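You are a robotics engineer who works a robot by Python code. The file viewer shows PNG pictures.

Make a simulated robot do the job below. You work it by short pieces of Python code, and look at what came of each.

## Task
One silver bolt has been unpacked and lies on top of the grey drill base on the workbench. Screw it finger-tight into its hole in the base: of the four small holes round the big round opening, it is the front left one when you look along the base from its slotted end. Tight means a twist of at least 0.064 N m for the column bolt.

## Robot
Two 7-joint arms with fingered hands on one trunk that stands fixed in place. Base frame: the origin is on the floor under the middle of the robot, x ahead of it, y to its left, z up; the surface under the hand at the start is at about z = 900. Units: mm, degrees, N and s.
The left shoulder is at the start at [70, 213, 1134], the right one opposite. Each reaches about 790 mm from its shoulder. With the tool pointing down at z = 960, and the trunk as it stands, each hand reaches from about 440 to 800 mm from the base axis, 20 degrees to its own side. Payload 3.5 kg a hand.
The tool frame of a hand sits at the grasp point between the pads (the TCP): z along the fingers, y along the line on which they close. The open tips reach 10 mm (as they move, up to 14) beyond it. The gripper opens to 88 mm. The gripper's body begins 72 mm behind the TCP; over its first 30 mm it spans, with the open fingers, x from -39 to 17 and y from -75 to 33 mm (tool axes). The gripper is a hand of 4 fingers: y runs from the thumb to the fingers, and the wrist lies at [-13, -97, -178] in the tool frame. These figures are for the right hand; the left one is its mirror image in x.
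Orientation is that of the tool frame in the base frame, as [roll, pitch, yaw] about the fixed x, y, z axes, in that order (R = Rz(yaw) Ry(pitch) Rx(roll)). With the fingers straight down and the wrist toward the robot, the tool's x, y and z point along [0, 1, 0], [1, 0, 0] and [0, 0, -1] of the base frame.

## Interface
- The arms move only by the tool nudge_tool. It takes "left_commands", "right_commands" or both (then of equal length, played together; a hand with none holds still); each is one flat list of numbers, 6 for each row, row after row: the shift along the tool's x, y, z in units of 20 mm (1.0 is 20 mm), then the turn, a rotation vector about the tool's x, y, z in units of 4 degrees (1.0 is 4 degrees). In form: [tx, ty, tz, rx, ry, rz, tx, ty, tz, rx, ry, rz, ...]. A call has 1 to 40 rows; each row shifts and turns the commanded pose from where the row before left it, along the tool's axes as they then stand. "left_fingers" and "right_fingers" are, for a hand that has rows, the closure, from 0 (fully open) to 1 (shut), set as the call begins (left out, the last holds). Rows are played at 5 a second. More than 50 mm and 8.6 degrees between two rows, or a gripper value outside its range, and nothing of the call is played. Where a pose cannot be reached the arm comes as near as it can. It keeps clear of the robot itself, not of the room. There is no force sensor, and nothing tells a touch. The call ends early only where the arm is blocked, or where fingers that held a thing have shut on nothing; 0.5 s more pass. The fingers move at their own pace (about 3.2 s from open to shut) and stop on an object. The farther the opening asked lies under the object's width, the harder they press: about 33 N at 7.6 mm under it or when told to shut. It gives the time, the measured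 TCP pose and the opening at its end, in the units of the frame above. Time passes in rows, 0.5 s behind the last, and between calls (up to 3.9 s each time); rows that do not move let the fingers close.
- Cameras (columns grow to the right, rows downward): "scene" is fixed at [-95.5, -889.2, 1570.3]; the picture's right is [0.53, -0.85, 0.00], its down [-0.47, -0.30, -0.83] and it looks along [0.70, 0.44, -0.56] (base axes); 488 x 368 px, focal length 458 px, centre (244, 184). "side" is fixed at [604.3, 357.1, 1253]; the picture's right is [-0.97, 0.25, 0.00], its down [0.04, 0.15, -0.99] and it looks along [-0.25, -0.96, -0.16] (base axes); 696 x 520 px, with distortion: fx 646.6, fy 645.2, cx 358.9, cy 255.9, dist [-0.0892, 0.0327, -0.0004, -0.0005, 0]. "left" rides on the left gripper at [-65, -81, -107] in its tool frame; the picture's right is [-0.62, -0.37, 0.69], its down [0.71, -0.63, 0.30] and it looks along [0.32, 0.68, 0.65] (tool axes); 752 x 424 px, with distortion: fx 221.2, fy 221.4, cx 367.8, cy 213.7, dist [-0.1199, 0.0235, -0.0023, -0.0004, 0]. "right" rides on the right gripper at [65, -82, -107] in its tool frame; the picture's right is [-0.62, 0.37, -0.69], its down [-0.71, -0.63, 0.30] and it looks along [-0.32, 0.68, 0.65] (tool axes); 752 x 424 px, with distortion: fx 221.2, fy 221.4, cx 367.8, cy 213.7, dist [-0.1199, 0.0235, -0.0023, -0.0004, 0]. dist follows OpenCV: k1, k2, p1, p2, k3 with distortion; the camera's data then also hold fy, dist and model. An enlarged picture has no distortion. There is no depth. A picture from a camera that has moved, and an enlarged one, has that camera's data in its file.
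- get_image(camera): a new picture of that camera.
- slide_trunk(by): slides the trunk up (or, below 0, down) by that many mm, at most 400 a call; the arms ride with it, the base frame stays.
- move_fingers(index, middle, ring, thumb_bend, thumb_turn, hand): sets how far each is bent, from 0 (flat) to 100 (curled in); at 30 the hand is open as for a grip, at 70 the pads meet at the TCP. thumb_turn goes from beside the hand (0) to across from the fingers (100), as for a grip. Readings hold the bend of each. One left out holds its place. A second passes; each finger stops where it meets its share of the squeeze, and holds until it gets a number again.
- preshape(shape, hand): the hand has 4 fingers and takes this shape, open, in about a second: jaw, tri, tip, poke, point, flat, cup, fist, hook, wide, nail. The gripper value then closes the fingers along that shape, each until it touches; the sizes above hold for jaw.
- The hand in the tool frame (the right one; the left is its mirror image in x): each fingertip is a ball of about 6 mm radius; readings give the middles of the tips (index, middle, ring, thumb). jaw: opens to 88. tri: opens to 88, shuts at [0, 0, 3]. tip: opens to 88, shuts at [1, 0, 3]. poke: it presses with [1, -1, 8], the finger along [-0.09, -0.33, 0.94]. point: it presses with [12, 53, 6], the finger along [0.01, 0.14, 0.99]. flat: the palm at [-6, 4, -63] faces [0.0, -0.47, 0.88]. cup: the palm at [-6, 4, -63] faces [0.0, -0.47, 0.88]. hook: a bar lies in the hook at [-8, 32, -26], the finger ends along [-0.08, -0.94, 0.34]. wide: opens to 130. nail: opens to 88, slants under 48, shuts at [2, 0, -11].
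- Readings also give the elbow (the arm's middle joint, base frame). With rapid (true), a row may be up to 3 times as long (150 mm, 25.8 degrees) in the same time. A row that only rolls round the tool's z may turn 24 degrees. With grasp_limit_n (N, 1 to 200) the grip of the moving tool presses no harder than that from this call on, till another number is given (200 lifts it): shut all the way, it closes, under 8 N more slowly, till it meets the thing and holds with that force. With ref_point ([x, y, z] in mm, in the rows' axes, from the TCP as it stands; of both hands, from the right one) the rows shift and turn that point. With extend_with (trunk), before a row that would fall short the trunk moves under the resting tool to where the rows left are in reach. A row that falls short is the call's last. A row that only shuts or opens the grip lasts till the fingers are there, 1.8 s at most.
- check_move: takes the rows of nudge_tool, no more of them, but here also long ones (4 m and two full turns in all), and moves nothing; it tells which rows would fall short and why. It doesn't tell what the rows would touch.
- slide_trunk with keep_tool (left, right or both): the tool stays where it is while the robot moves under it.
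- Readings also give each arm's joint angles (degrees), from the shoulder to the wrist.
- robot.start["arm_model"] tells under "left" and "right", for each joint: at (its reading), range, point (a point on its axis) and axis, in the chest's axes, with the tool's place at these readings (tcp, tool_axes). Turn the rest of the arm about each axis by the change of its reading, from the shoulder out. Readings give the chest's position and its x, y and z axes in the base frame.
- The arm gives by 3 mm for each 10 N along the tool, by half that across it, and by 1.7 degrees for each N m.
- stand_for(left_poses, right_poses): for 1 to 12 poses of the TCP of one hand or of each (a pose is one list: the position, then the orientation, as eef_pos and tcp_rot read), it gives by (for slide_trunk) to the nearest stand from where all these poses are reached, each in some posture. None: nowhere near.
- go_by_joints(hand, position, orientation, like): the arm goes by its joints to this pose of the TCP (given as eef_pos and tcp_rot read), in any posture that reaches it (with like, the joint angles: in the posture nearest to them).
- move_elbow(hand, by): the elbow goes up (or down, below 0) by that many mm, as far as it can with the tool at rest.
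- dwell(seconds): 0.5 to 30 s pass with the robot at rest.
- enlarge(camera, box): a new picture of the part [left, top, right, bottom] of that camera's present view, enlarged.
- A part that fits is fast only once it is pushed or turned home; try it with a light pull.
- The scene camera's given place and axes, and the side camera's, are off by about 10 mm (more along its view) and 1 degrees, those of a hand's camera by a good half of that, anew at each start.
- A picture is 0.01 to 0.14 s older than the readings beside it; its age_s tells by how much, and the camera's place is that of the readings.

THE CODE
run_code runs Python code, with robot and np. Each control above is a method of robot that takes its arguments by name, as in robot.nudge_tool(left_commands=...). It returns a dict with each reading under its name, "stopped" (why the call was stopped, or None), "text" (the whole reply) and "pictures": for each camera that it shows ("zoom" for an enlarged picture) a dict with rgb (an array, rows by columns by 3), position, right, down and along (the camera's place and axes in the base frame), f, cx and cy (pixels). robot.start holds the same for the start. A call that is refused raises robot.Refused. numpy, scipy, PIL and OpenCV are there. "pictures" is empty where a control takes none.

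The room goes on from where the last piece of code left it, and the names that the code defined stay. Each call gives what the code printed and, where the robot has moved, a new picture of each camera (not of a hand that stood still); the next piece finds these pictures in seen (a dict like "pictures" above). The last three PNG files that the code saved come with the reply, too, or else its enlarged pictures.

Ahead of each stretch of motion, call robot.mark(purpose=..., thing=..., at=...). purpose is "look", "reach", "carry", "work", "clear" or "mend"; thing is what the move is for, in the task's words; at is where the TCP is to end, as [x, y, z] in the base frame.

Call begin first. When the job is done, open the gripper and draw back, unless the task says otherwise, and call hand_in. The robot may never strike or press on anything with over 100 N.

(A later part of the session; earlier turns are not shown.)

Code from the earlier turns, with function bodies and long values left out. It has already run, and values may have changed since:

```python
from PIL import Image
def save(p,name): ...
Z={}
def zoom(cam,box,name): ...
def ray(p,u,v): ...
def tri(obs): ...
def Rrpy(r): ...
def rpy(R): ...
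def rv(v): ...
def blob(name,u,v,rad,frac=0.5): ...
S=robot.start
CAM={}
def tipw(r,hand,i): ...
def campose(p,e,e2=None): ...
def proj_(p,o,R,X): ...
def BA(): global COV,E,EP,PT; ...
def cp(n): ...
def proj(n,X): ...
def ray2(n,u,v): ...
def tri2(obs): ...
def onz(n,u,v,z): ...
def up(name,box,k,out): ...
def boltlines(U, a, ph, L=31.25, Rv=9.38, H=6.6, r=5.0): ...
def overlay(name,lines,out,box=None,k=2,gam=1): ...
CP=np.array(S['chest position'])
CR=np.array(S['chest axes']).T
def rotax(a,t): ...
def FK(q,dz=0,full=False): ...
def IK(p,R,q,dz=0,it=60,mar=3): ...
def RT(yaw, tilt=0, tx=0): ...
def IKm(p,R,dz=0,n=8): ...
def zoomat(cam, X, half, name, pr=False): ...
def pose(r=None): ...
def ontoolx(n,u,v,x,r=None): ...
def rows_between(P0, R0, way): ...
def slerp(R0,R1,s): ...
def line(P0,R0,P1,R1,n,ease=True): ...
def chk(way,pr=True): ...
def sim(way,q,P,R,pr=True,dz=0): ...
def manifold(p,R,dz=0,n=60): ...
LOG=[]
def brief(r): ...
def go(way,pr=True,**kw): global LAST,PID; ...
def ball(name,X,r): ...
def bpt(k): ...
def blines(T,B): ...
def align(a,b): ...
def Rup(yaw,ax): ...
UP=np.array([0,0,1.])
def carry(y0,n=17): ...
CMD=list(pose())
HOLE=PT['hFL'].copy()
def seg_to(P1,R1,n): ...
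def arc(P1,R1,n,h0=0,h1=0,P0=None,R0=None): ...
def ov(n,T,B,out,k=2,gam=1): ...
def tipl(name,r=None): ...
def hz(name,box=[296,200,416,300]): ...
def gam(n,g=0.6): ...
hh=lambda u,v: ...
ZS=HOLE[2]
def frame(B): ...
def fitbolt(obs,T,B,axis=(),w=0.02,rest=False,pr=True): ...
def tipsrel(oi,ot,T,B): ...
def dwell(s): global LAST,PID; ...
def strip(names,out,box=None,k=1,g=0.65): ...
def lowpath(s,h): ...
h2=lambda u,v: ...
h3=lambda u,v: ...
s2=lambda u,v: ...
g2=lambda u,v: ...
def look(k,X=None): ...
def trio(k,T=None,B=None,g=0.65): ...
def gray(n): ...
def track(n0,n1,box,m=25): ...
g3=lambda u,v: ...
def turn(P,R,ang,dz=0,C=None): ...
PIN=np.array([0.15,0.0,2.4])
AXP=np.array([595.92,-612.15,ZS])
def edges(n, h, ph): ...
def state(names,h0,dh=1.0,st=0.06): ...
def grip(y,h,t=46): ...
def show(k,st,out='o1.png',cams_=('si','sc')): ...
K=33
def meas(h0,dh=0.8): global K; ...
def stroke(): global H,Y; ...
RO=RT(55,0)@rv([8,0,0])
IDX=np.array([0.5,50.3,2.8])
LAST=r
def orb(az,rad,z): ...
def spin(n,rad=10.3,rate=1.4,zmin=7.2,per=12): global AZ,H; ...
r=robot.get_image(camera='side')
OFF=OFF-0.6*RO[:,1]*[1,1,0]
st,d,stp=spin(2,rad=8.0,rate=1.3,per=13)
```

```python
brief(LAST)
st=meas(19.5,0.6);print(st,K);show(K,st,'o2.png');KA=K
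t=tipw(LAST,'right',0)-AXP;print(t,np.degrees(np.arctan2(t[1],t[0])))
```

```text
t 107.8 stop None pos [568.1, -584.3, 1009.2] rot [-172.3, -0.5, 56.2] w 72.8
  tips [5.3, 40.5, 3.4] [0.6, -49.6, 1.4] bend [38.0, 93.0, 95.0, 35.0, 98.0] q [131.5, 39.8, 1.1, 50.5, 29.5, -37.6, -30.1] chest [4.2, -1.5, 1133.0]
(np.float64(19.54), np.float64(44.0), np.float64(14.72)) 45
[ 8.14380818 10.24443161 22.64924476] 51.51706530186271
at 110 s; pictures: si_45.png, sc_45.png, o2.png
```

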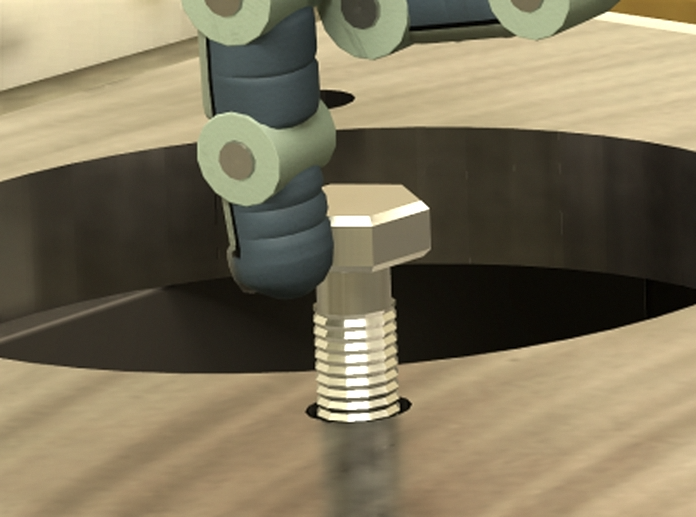

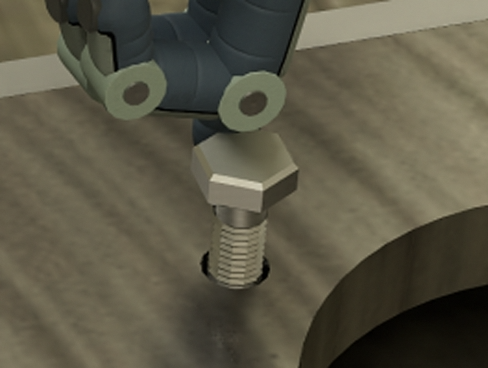

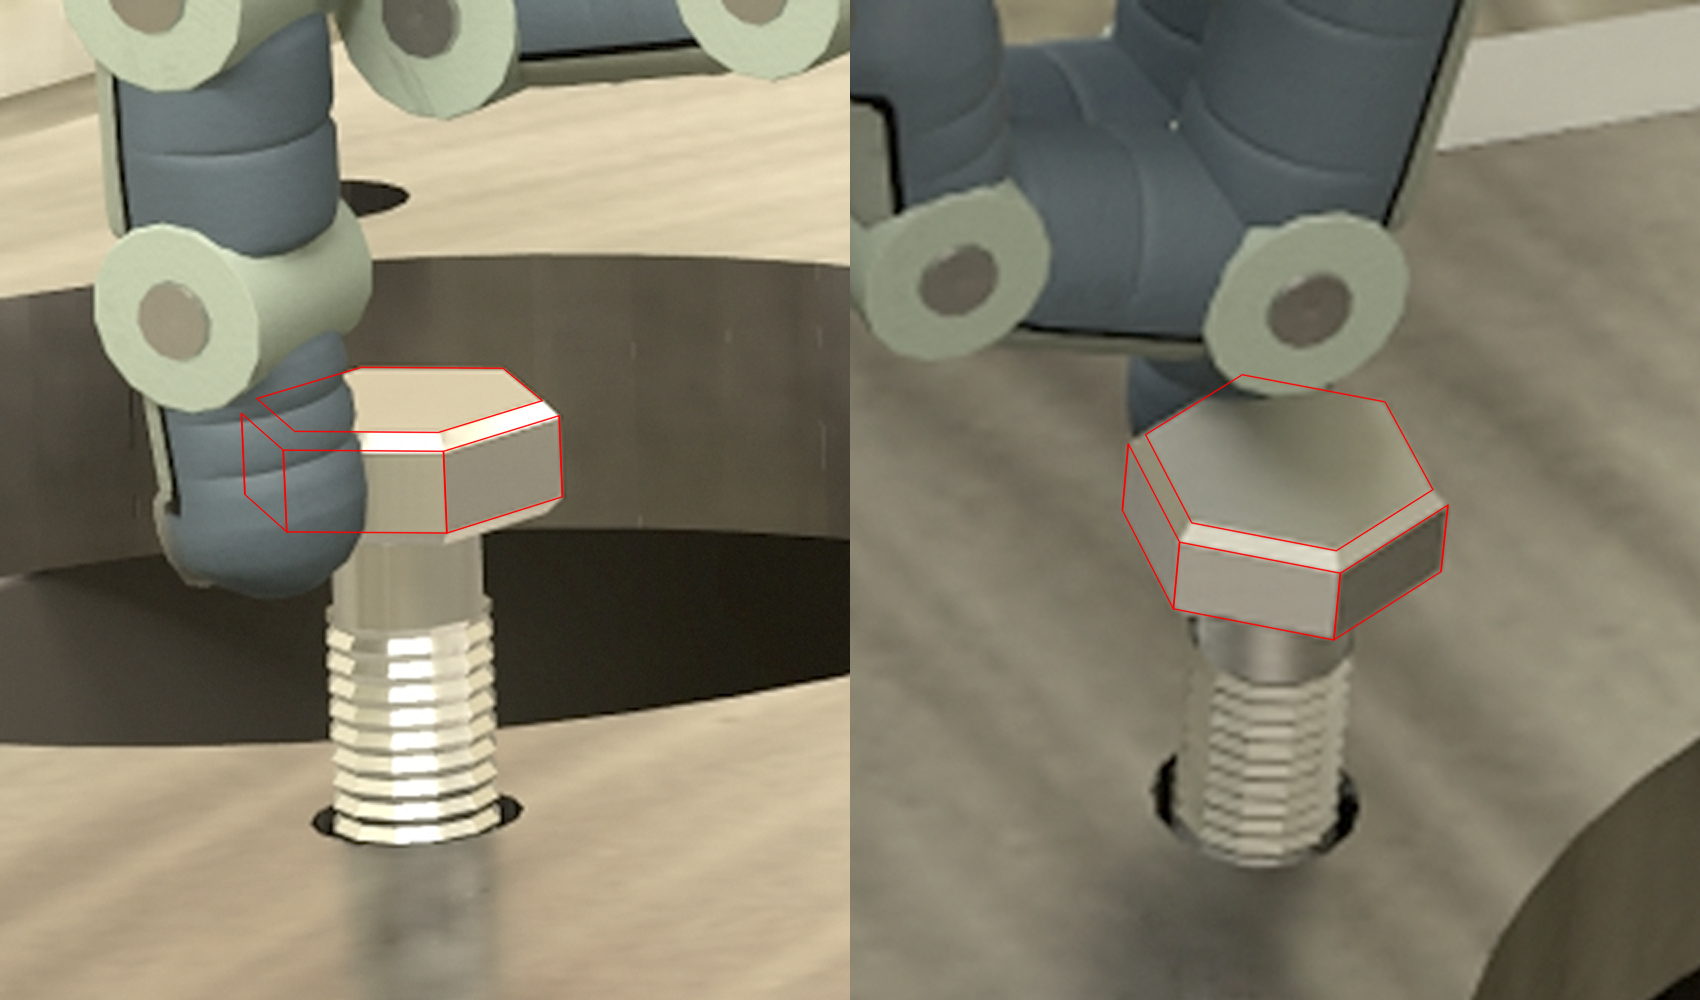

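```python
H=19.54
Pa=CMD[0].copy();Pb=orb(50,20,H+3.5)[0]
r=go([(Pa+(Pb-Pa)*s_,RO) for s_ in(0.3,0.7,1.0)])
st=meas(H,0.5);print(st)
ERR=np.array([-2.6,0.3,0.5])
Y=(st[1]-60)+90+2
P1,R1=grip(Y,H,22)
way=line(CMD[0],CMD[1],P1,R1,8)
c=chk(way+[grip(y,H,22) for y in(60,50,40,32)])
```

```text
t 113.5 stop None pos [557.2, -586.3, 1008.2] rot [-172.5, 0.9, 50.7] w 74.3
  tips [-4.0, 44.9, 2.6] [0.6, -49.6, 1.4] bend [34.0, 93.0, 95.0, 35.0, 98.0] q [132.3, 37.6, 1.1, 53.9, 34.2, -33.7, -25.9] chest [-3.5, -8.6, 1134.3]
  err [-17.2 -15.3   0. ] [-1.02  0.15 -4.3 ]
(np.float64(18.96), np.float64(37.5), np.float64(12.32))
every row is in reach
at 114 s; pictures: scene, right, left, side, si_46.png, sc_46.png
```

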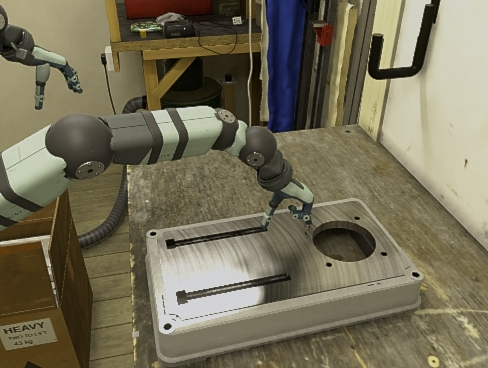

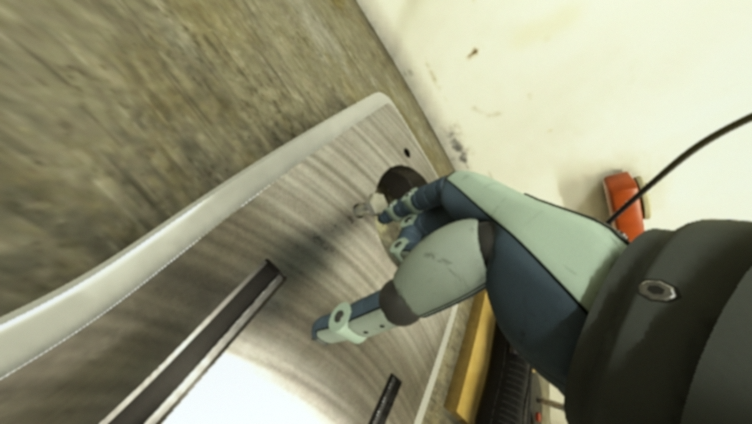

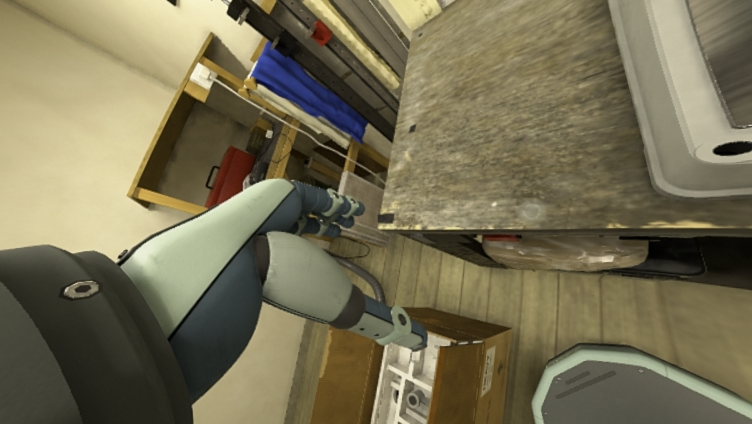

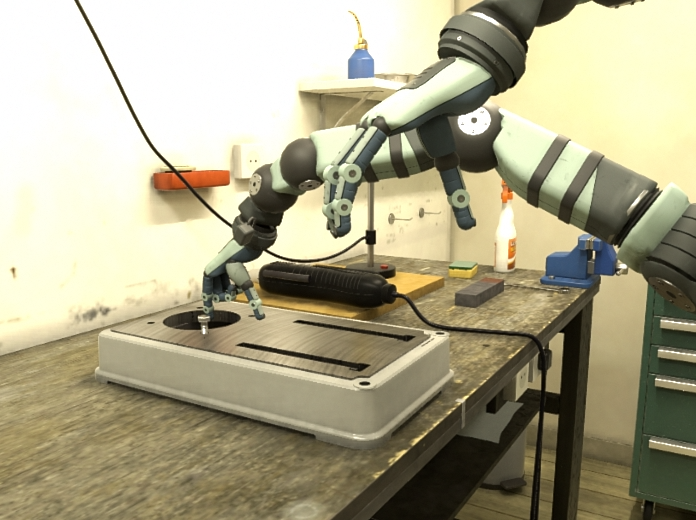

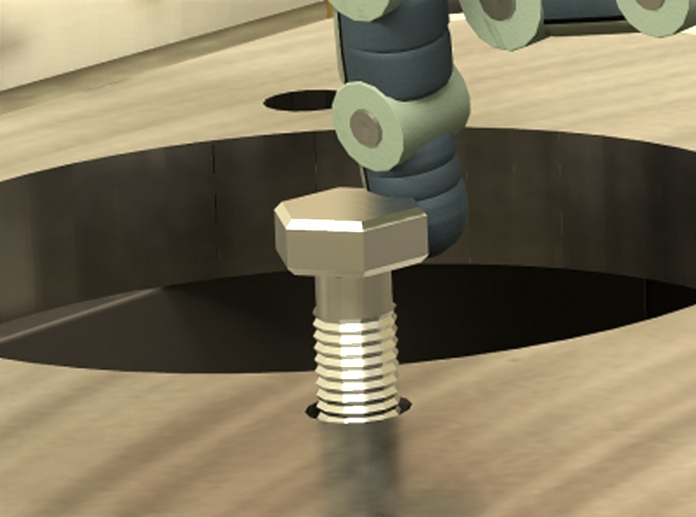

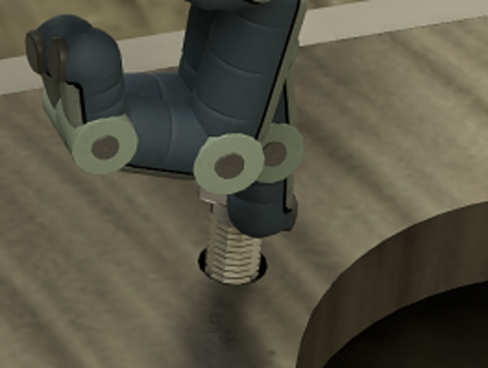

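```python
p0=S['pictures']['right'];Rs=Rrpy(S['right_tcp_rot']);RCT=Rs.T@np.stack([p0['right'],p0['down'],p0['along']],1);PCT=(p0['position']-np.array(S['right_eef_pos']))@Rs
def now():
    p=robot.get_image(camera='right')['pictures']['right'];R=np.stack([p['right'],p['down'],p['along']],1)@RCT.T
    return p['position']-R@PCT,R
P,R=now();e=(P+R@IDX-CMD[0]-RO@IDX-[-2,0,1])*[1,1,0];print(P,e)
if np.linalg.norm(e)>3:
    d=e*(1+12/np.linalg.norm(e))
    robot.mark(purpose='mend',thing='silver bolt',at=[float(x) for x in (CMD[0]+d).round(0)])
    r=go([(CMD[0]+d*s_,RO) for s_ in(0.5,0.85,1.0)])
zoomat('side',HOLE+15*UP,40,'si_47');zoomat('scene',HOLE+15*UP,35,'sc_47')
```

```text
[ 573.66348703 -566.7541057  1009.58897173] [1.38092696 4.33096859 0.        ]
t 117.9 stop None pos [576.3, -553.9, 1008.8] rot [-172.3, -0.2, 55.0] w 82.4
  tips [0.4, 49.5, 1.9] [0.6, -49.6, 1.4] bend [30.0, 93.0, 95.0, 35.0, 98.0] q [133.2, 37.0, 2.6, 56.2, 32.4, -33.7, -26.4] chest [3.5, -2.8, 1134.5]
  err [-3.1  1.4  0.6] [-0.01 -0.36 -0.  ]
at 118 s; pictures: scene, right, left, side, si_47.png, sc_47.png
```

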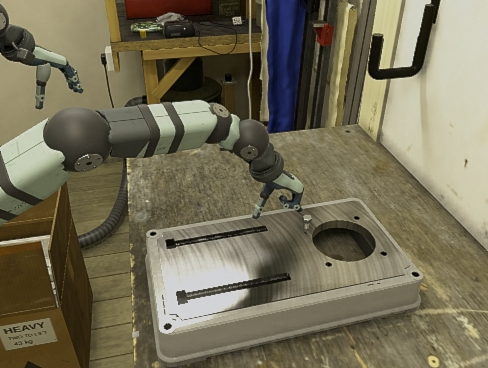

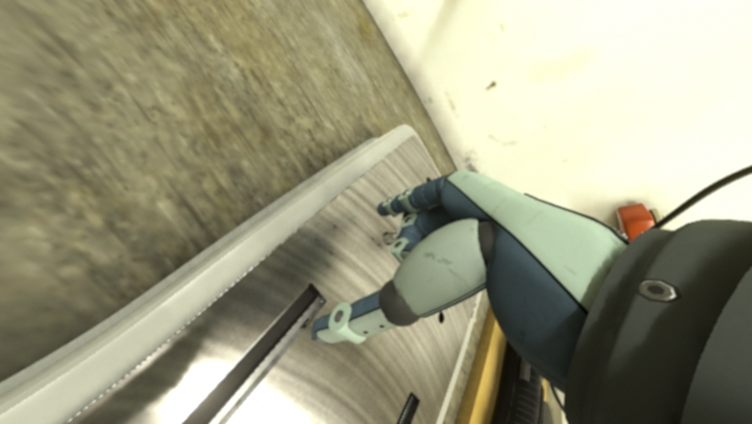

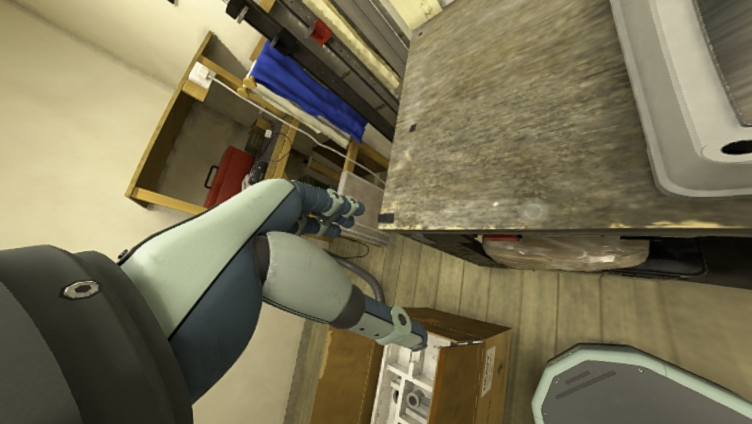

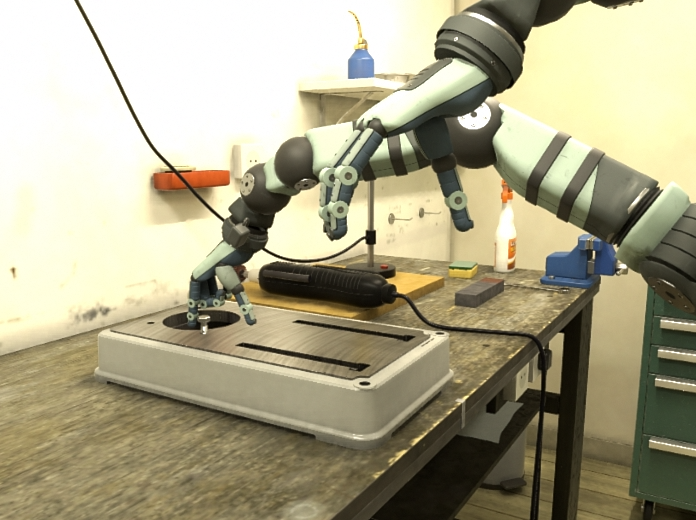

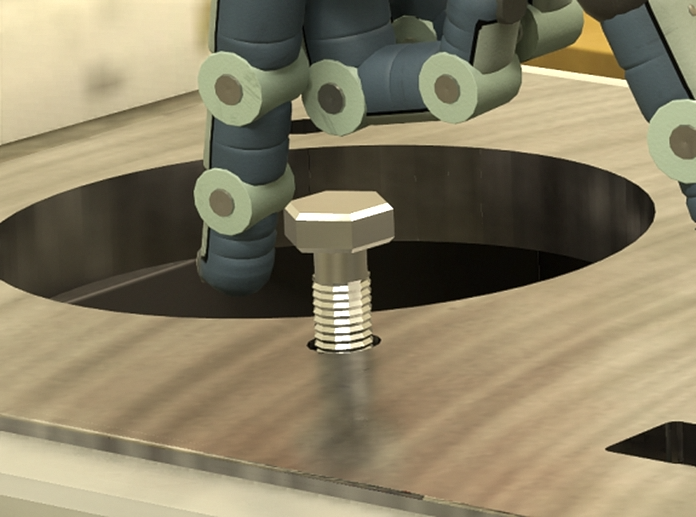

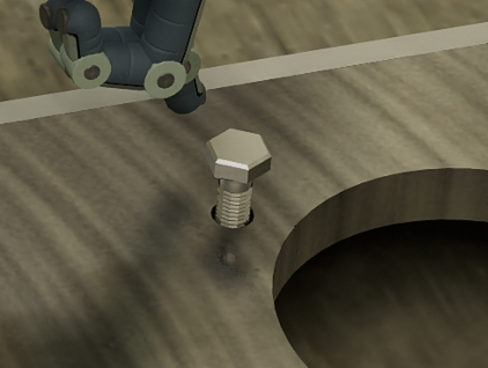

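```python
for l in LOG[-5:]:
    r=l[0];c=np.array(r['chest position']);A=np.array(r['chest axes']).T
    pf=(FK(np.array(r['right_joint angles']))[0]-CP)@CR
    print(r['time'],c,A[:,0],A[:,2],'tcp-FK',(np.array(r['right_eef_pos'])-c-A@pf).round(1),'FK(nominal chest)-cmd',(CP+CR@pf-l[1]).round(1),r['left_eef_pos'])
zoom('side',[140,275,280,380],'si_holes2');zoom('scene',[295,205,395,280],'sc_holes2');CAM['si_holes2']=('side',0);CAM['sc_holes2']=('scene',0)
zoomat('side',HOLE+18*UP,28,'si_48');zoomat('scene',HOLE+18*UP,22,'sc_48')
save(Z['sc_holes2'],'o1.png');save(Z['si_holes2'],'o2.png')
```

```text
93.7 [   4.1   -2.9 1135. ] [ 1.     -0.0002 -0.003 ] [ 0.003  -0.0029  1.    ] tcp-FK [ 1.  -3.7 -4. ] FK(nominal chest)-cmd [-4.9  5.5  5.1] [460.0, -92.3, 1198.5]
101.4 [   4.4   -2.5 1135. ] [ 1.      0.0001 -0.0032] [ 0.0032 -0.0026  1.    ] tcp-FK [ 1.7 -2.2 -3.1] FK(nominal chest)-cmd [-4.4  6.2  5. ] [459.7, -92.4, 1198.6]
107.8 [   4.2   -1.5 1133. ] [ 1.      0.001  -0.0044] [ 0.0044 -0.0003  1.    ] tcp-FK [ 1.8 -0.6 -2.4] FK(nominal chest)-cmd [-1.7 10.1  5.7] [462.1, -90.1, 1198.9]
113.5 [  -3.5   -8.6 1134.3] [ 1.     -0.0027  0.003 ] [-0.003 -0.008  1.   ] tcp-FK [ 2.6 -1.1 -2.4] FK(nominal chest)-cmd [-13.3  -5.5   2.7] [454.3, -96.1, 1199.7]
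117.9 [   3.5   -2.8 1134.5] [ 1.      0.     -0.0029] [ 0.0029 -0.0023  1.    ] tcp-FK [ 1.9 -0.1 -3.5] FK(nominal chest)-cmd [-6.4  3.5  4.2] [460.5, -93.4, 1198.6]
si_holes2 (517, 696, 3) {'position': array([ 604.3,  357.1, 1253. ]), 'right': array([-0.9681,  0.2506,  0.    ]), 'down': array([ 0.0399,  0.1541, -0.9872]), 'along': array([-0.2474, -0.9557, -0.1592]), 'f': 3131.4, 'cx': 1076.2, 'cy': -93.1, 'age_s': 0.104}
sc_holes2 (368, 488, 3) {'position': array([ -95.5, -889.2, 1570.3]), 'right': array([ 0.5324, -0.8465,  0.    ]), 'down': array([-0.4721, -0.2969, -0.83  ]), 'along': array([ 0.7026,  0.4419, -0.5577]), 'f': 2234.7, 'cx': -248.9, 'cy': -101.5, 'age_s': 0.108}
at 118 s; pictures: sc_48.png, o1.png, o2.png
```

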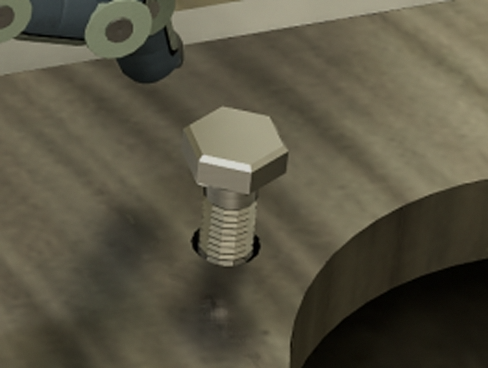

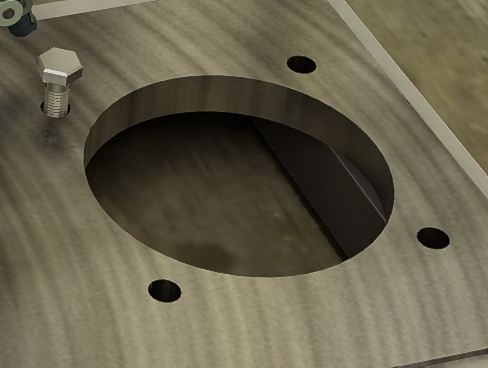

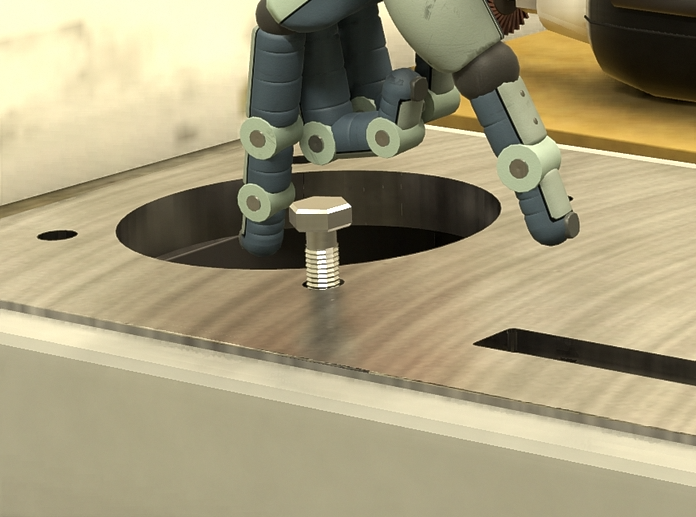

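```python
print(list(Z.keys()))
print(AXP,HOLE,ERR,PIN,OFF,IDX)
for n,(u,v) in dict(hFR=(165,290.5),hBL=(301.5,64.5),hBR=(433,238),t=(56,107)).items():
    print(n,onz('sc_holes2',u,v,ZS))
for n,(u,v) in dict(hBL=(57.5,235),t=(323,283)).items():
    print(n,onz('si_holes2',u,v,ZS))
```

```text
['sc_base', 'si_base', 'sc_bolt', 'si_bolt', 'r_base', 'l_base', 'si_holes', 'sc_holes', 'si_near', 'sc_FL', 'sc_FR', 'sc_hand', 'sc_h1', 'si_lf', 'si_lt', 'r_thumb', 'si_rf', 'sc_rt', 'sc_1', 'si_1', 'r_1', 'sc_2', 'si_2', 'r_2', 'r_2c', 'si_3', 'r_3', 'si_4', 'r_4', 'si_5', 'r_5', 'sc_5', 'sc_full', 'si_6', 'r_6', 'sc_6', 'si_7', 'si_8', 'r_8', 'si_9', 'r_9', 'sc_9', 'si_10', 'r_10', 'h_10', 'h_11', 'si_11', 'sc_11', 'si_12', 'h_12', 'sc_12', 'h_13', 'si_13', 'h_14', 'si_14', 'h_15', 'si_15', 'sc_15', 'h_16', 'si_16', 'sc_16', 'h_17', 'si_17', 'sc_17', 'h_18', 'h_19', 'si_19', 'sc_19', 'h_20', 'si_20', 'sc_20', 'h_21', 'si_21', 'h_22', 'si_22', 'h_23', 'si_23', 'sc_23', 'h_24', 'si_24', 'sc_24', 'h_25', 'si_25', 'sc_25', 'h_26', 'si_26', 'sc_26', 'h_27', 'h_28', 'h_29', 'si_29', 'sc_29', 'h_30', 'si_30', 'sc_30', 'h_31', 'si_31', 'sc_31', 'h_32', 'si_32', 'sc_32', 'si_34', 'sc_34', 'si_35', 'sc_35', 'si_36', 'sc_36', 'si_37', 'sc_37', 'si_38', 'sc_38', 'si_39', 'sc_39', 'si_40', 'sc_40', 'si_41', 'sc_41', 'si_42', 'sc_42', 'r_42', 'si_43', 'sc_43', 'si_44', 'sc_44', 'si_45', 'sc_45', 'si_46', 'sc_46', 'si_47', 'sc_47', 'si_holes2', 'sc_holes2', 'si_48', 'sc_48']
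[ 595.92      -612.15       977.8015574] [ 595.9117837  -612.29086114  977.8015574 ] [-2.6  0.3  0.5] [0.15 0.   2.4 ] [ 34.401098   -25.80232302  -7.32471497] [ 0.5 50.3  2.8]
hFR [ 520.49635229 -692.18175208  977.8015574 ]
hBL [ 681.20193862 -686.96897603  977.8015574 ]
hBR [ 603.17938695 -769.87571484  977.8015574 ]
t [ 598.80600397 -609.10007605  977.8015574 ]
hBL [ 680.92619142 -687.33864549  977.8015574 ]
t [ 598.17724403 -609.43670041  977.8015574 ]
at 118 s; pictures: none, as the robot has not moved
```

```python
AXP_OLD=AXP.copy()
res=[]
for dx in np.arange(1.8,3.5,0.4):
  for dy in np.arange(2.0,3.9,0.4):
    AXP=AXP_OLD+np.array([dx,dy,0]);HOLE=AXP.copy()
    res.append((state(['si_48','sc_48'],18.0,1.6)[::-1],round(dx,1),round(dy,1)))
res.sort(reverse=True)
for r_ in res[:8]:print(r_)
```

```text
((np.float64(17.41), np.float64(42.5), np.float64(18.56)), np.float64(2.2), np.float64(3.2))
((np.float64(17.2), np.float64(42.0), np.float64(18.48)), np.float64(2.2), np.float64(2.8))
((np.float64(14.01), np.float64(44.5), np.float64(18.64)), np.float64(2.2), np.float64(3.6))
((np.float64(13.88), np.float64(44.0), np.float64(18.44)), np.float64(2.6), np.float64(3.2))
((np.float64(13.79), np.float64(40.0), np.float64(18.52)), np.float64(1.8), np.float64(2.8))
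((np.float64(13.61), np.float64(40.5), np.float64(18.36)), np.float64(2.2), np.float64(2.4))
((np.float64(13.46), np.float64(45.5), np.float64(18.52)), np.float64(1.8), np.float64(3.2))
((np.float64(13.19), np.float64(39.0), np.float64(18.44)), np.float64(2.6), np.float64(2.8))
at 118 s; pictures: none, as the robot has not moved
```

```python
AXP=AXP_OLD+np.array([2.2,3.0,0]);HOLE=AXP.copy()
st=state(['si_48','sc_48'],18.5,0.8);print(st)
show(48,st)
save(robot.get_image(camera='scene')['pictures']['scene'],'sc.png')
save(robot.get_image(camera='side')['pictures']['side'],'si.png')
print(now(),CMD)
```

```text
(np.float64(18.5), np.float64(42.0), np.float64(17.77))
(array([ 576.35833547, -553.78326751, 1009.30066927]), array([[ 0.57345686,  0.81191507, -0.10834785],
       [ 0.8191663 , -0.56813626,  0.07832644],
       [ 0.00204003, -0.13374446, -0.99107277]])) [array([ 579.40095563, -555.26291767, 1008.16627238]), array([[ 0.57357644,  0.81118011, -0.11400393],
       [ 0.81915204, -0.56799443,  0.07982641],
       [ 0.        , -0.1391731 , -0.99026807]])]
at 118 s; pictures: o1.png, sc.png, si.png
```

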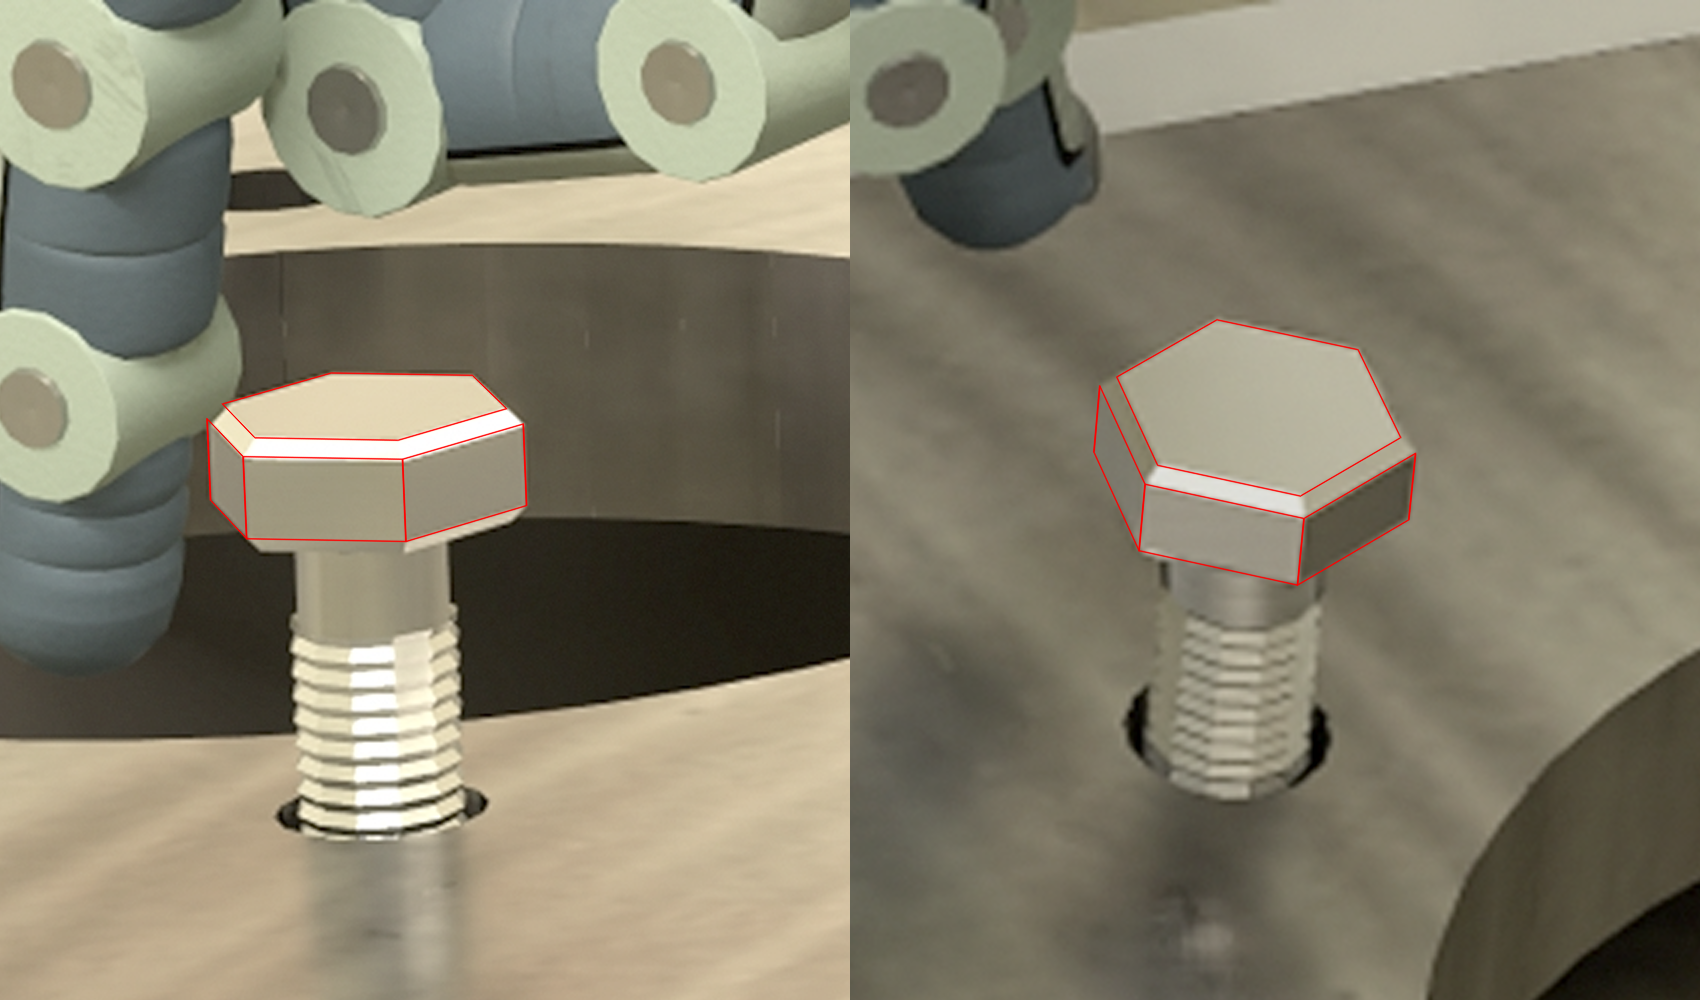

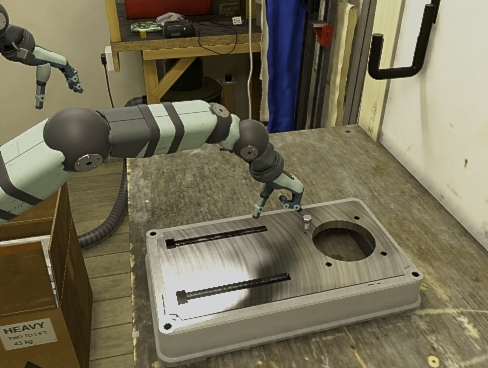

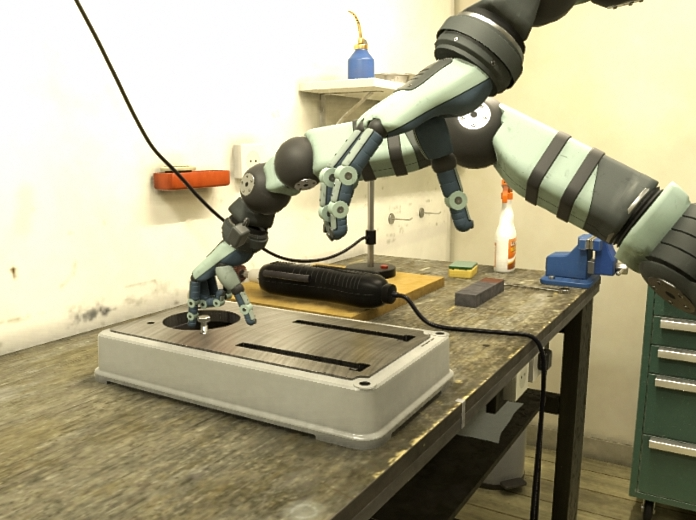

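```python
H=18.5
d=CMD[0]+OFF-AXP;az0=np.degrees(np.arctan2(d[1],d[0]));r0=np.hypot(d[0],d[1]);print(az0,r0,d[2],LAST['right_fingertips'][0],CMD[0]+OFF)
RAD=10.8
way=[orb(az0-3,r0-5,H+3.3),orb(az0-9,21,H+3.3),orb(az0-20,17,H+3.3),orb(az0-34,14.5,H+3.3),orb(az0-50,12.5,H+3.3),orb(az0-66,11.3,H+3.3)]
azs=np.linspace(az0-66,-395,24)[1:]
way+=[orb(a,RAD,H+3.3-1.4*(az0-66-a)/360) for a in azs]
robot.mark(purpose='work',thing='silver bolt',at=[float(x) for x in way[-1][0]])
r=go(way);AZ=-35
st=meas(H-1.0,1.4);print(K,st,np.array(r['right_fingertips'][0])-AXP)
show(K,st)
```

```text
60.82174929425893 32.16645009543798 23.039999999999964 [0.4, 49.5, 1.9] [ 613.80205362 -581.06524068 1000.8415574 ]
t 124.2 stop None pos [570.5, -588.9, 1006.4] rot [-172.2, -0.2, 55.0] w 76.2
  tips [0.2, 50.7, 1.0] [0.6, -49.6, 1.4] bend [30.0, 93.0, 95.0, 35.0, 97.0] q [129.1, 39.5, 2.9, 47.9, 31.5, -37.9, -30.6] chest [3.6, -2.8, 1134.6]
  err [-2.1  0.6  1. ] [ 0.05 -0.28 -0.  ]
47 (np.float64(17.62), np.float64(23.5), np.float64(15.26)) [-597.92       659.85      -976.8015574]
at 124 s; pictures: scene, right, side, si_47.png, sc_47.png, o1.png
```

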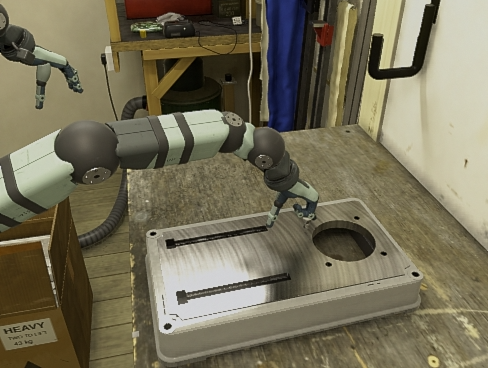

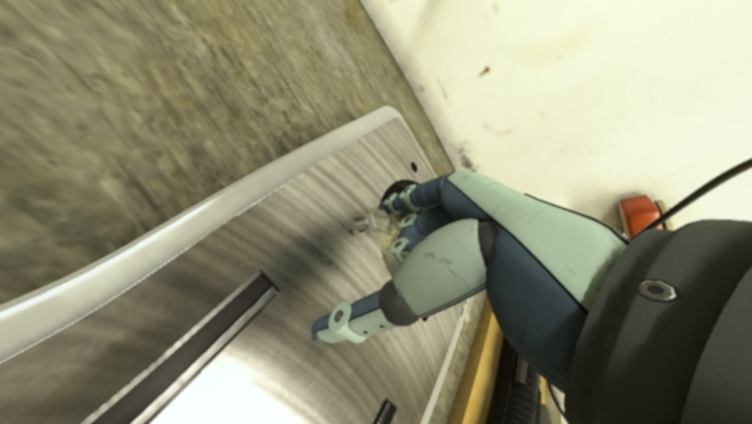

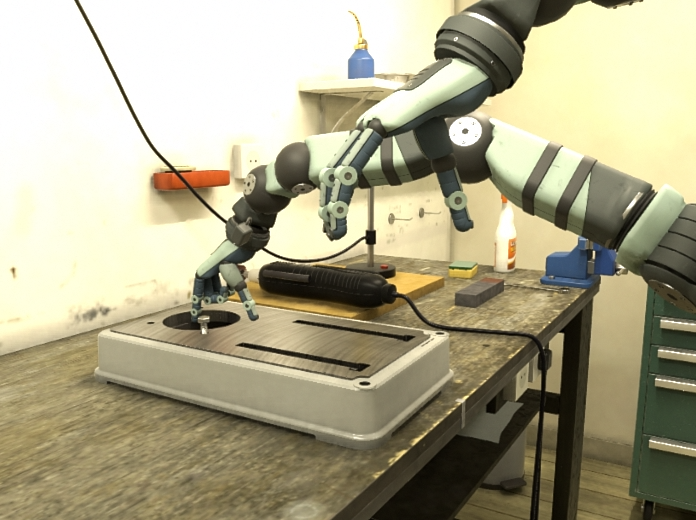

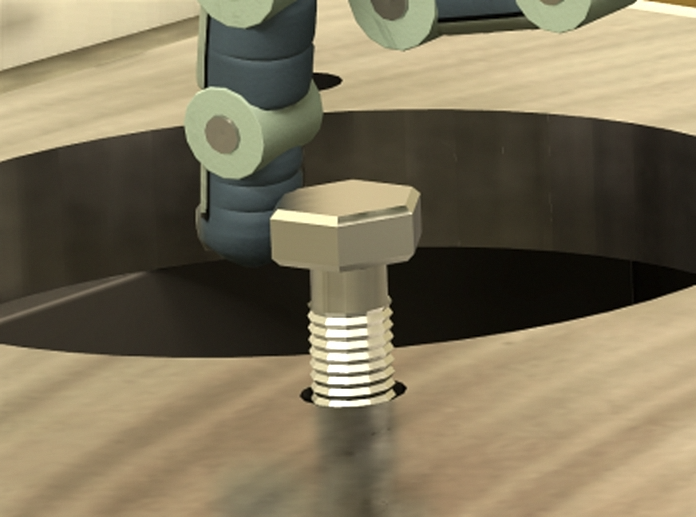

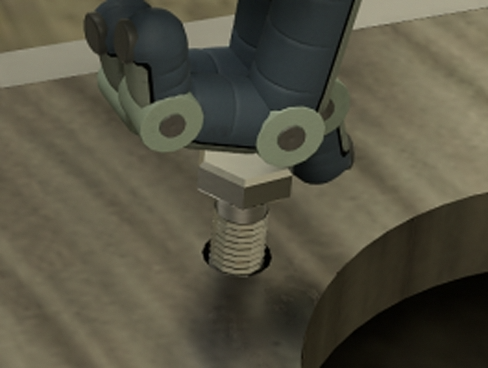

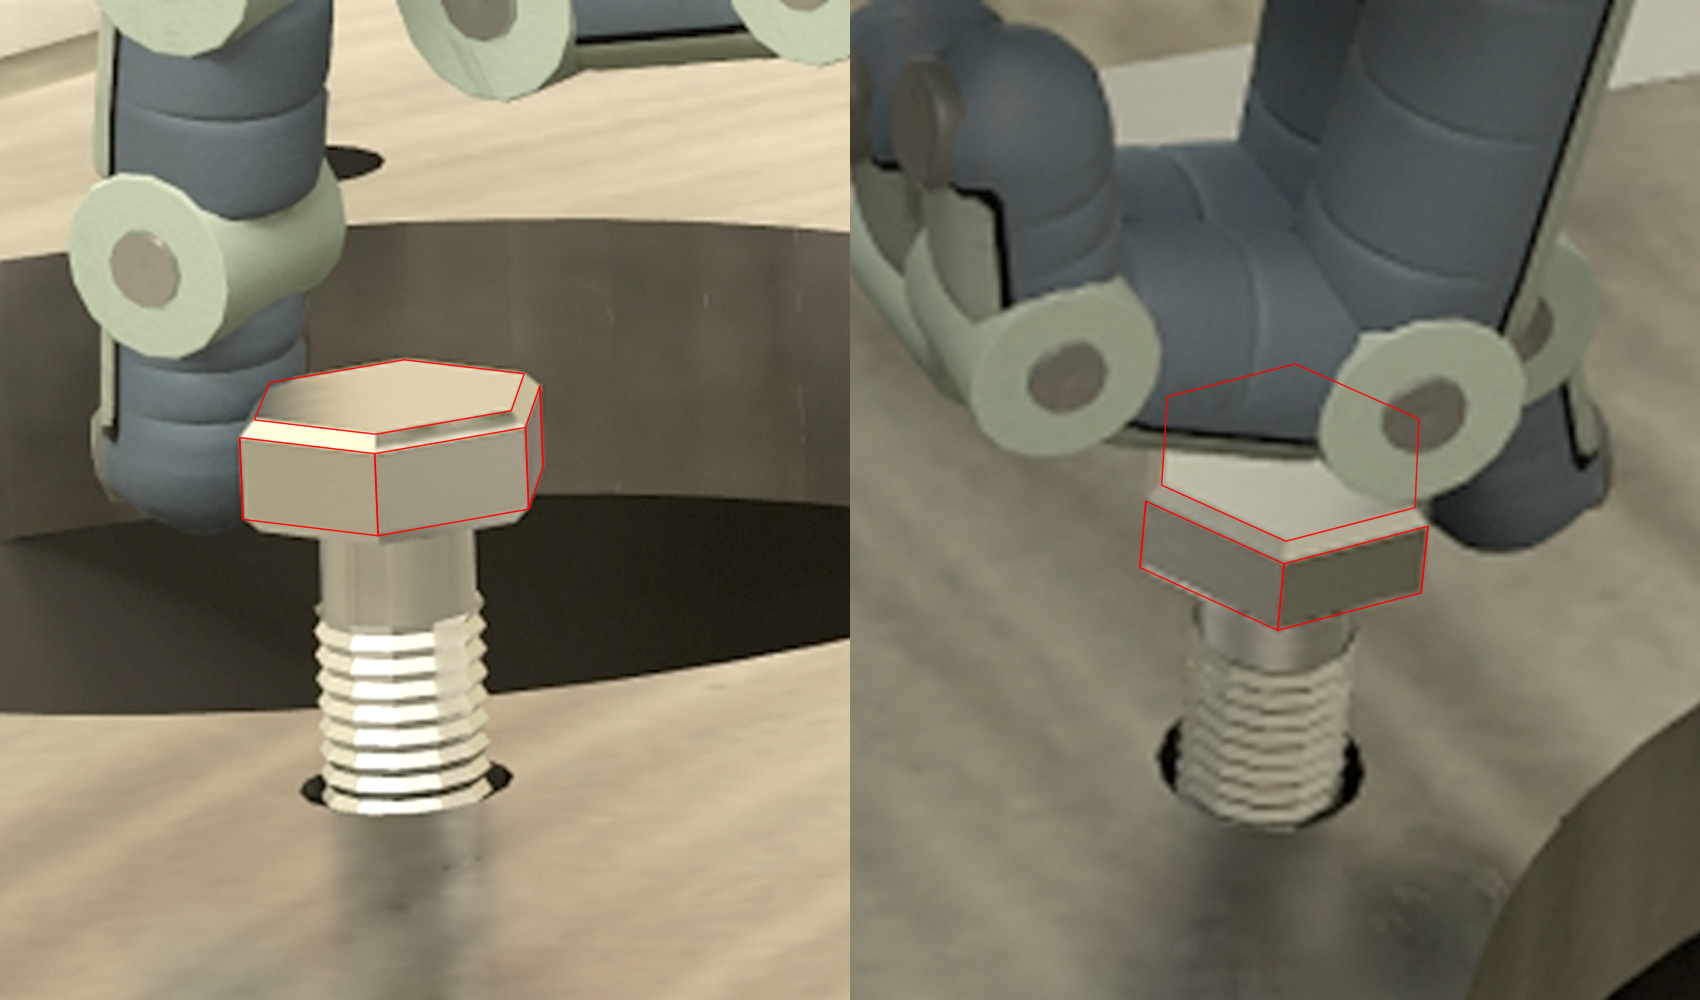

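```python
x,_=tri2([('sc_48',146.7,55),('si_48',197.5,295)]);print(x,_,x-np.array([613.8,-581.07,1000.84]))
x,_=tri2([('sc_47',323,157),('si_47',247,226)]);print(x,_,x-AXP,CMD[0]+OFF-AXP)
for r_,P_,R_ in LOG[-10:]:
    P,R=pose(r_);t=P+R@np.array(r_['right_fingertips'][0])
    print(r_['time'],r_['right_fingertips'][0],(P-P_).round(1),'cmd',(P_+OFF-AXP_OLD).round(1),'act',(t-AXP_OLD).round(1))
```

```text
[ 614.57 -582.86 1000.28] [0.44, 0.44] [ 0.77 -1.79 -0.56]
[ 610.02 -619.34  997.11] [0.1, 0.1] [ 11.9       -10.19       19.3084426] [ 8.84684208 -6.19462551 20.28402653]
73.9 [-0.3, 12.2, 3.1] [-2.1  1.2  0. ] cmd [ 37.9 -24.4  23.1] act [10.1 -6.2 28.5]
77.1 [-0.2, 19.1, 2.7] [-3.3  0.5  0.8] cmd [ 36.1 -24.4  23.2] act [15.4 11.  29.6]
79.6 [0.1, 11.5, 2.6] [-1.   0.5  0. ] cmd [ 37.9 -24.4  22.9] act [11.  -6.  28.5]
85.7 [0.1, 48.1, 1.4] [-2.   2.7  1.3] cmd [13.4 -9.8 31.2] act [16.  -8.5 32. ]
93.7 [-0.6, 51.4, 1.8] [-2.  -0.4  1. ] cmd [ 4.9 -9.  27. ] act [  9.5 -13.6  26.9]
101.4 [0.5, 52.2, 0.7] [-0.4  2.3  1.9] cmd [ 4.7 -8.6 22.8] act [12.5 -9.6 24.4]
107.8 [5.3, 40.5, 3.4] [2.6 9.  2. ] cmd [ 4.  -6.9 22.1] act [ 8.1 10.2 22.6]
113.5 [-4.0, 44.9, 2.6] [-17.2 -15.3   0. ] cmd [12.9 15.3 23. ] act [-7.2 -5.3 22. ]
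117.9 [0.4, 49.5, 1.9] [-3.1  1.4  0.6] cmd [17.9 31.1 23. ] act [20.6 30.6 22.5]
124.2 [0.2, 50.7, 1.0] [-2.1  0.6  1. ] cmd [11.  -3.2 20.3] act [15.7 -5.3 20.7]
at 124 s; pictures: none, as the robot has not moved
```

```python
K=50;H=17.62
OFF=OFF+np.array([0.8,-0.9,0])
st,d,s=spin(3,rad=10.4,rate=0.75)
show(K,st)
Image.open('o1.png').resize((850,500)).save('o1.png')
import os
for n in('si','sc'): os.remove('%s_%d.png'%(n,K))
```

```text
132.1 (np.float64(14.88), np.float64(9.5), np.float64(15.47)) per circle 0.91 [0.2, 50.7, 1.0] [129.8, 39.4, 2.3, 49.2, 30.7, -37.1, -29.8] [-1.4  0.5  0.9]
at 132 s; pictures: scene, right, side, o1.png
```

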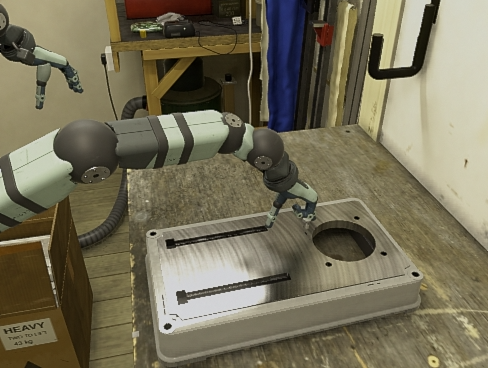

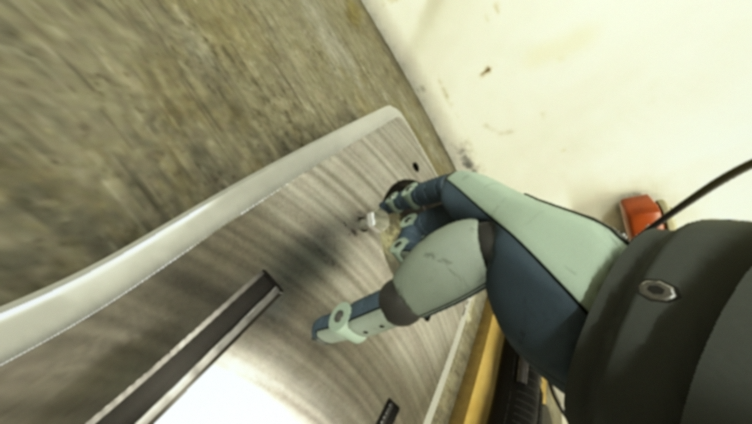

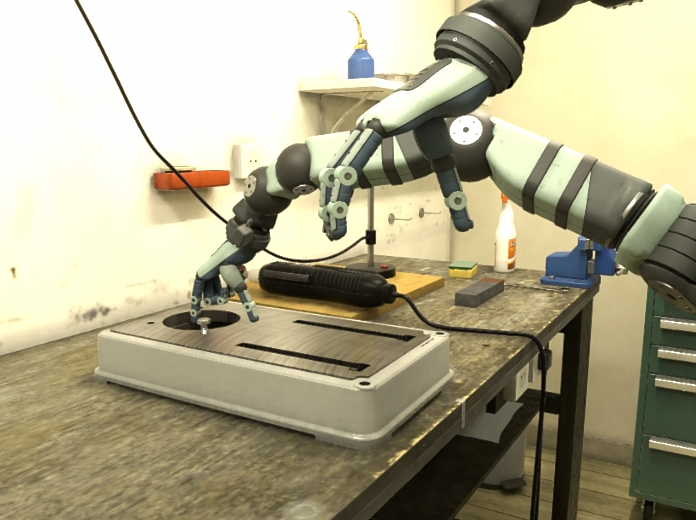

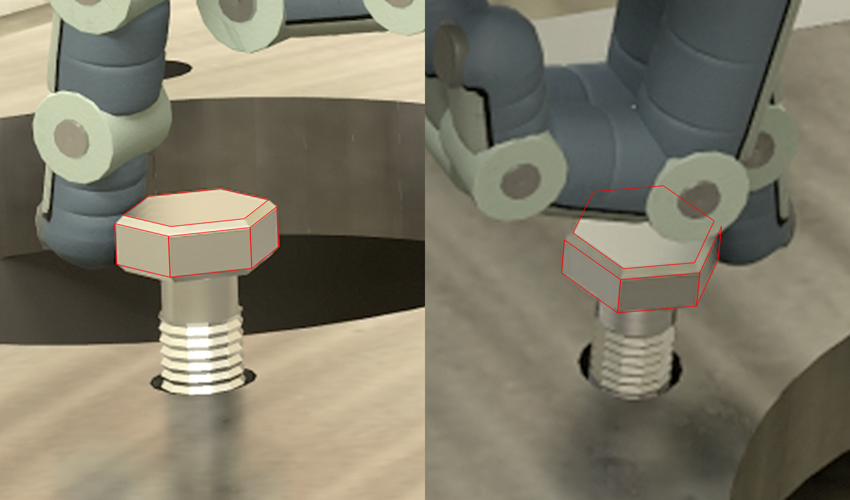

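```python
def tidy(st):
    show(K,st);Image.open('o1.png').resize((850,500)).save('o1.png')
    import glob
    for f in glob.glob('s[ic]_*.png'): os.remove(f)
for i in range(2):
    st,d,s=spin(3,rad=10.4,rate=0.9)
    e=np.linalg.norm(pose()[0]-CMD[0]-ERR)
    if s or st[2]<13 or d<0.55 or e>4: break
tidy(st)
```

```text
140.3 (np.float64(14.98), np.float64(42.5), np.float64(15.81)) per circle -0.03 [14.7, 64.0, -6.3] [128.6, 39.6, 4.2, 48.4, 32.7, -36.4, -31.0] [ 2.8  3.9 -1.5]
at 140 s; pictures: scene, right, left, side, o1.png
```

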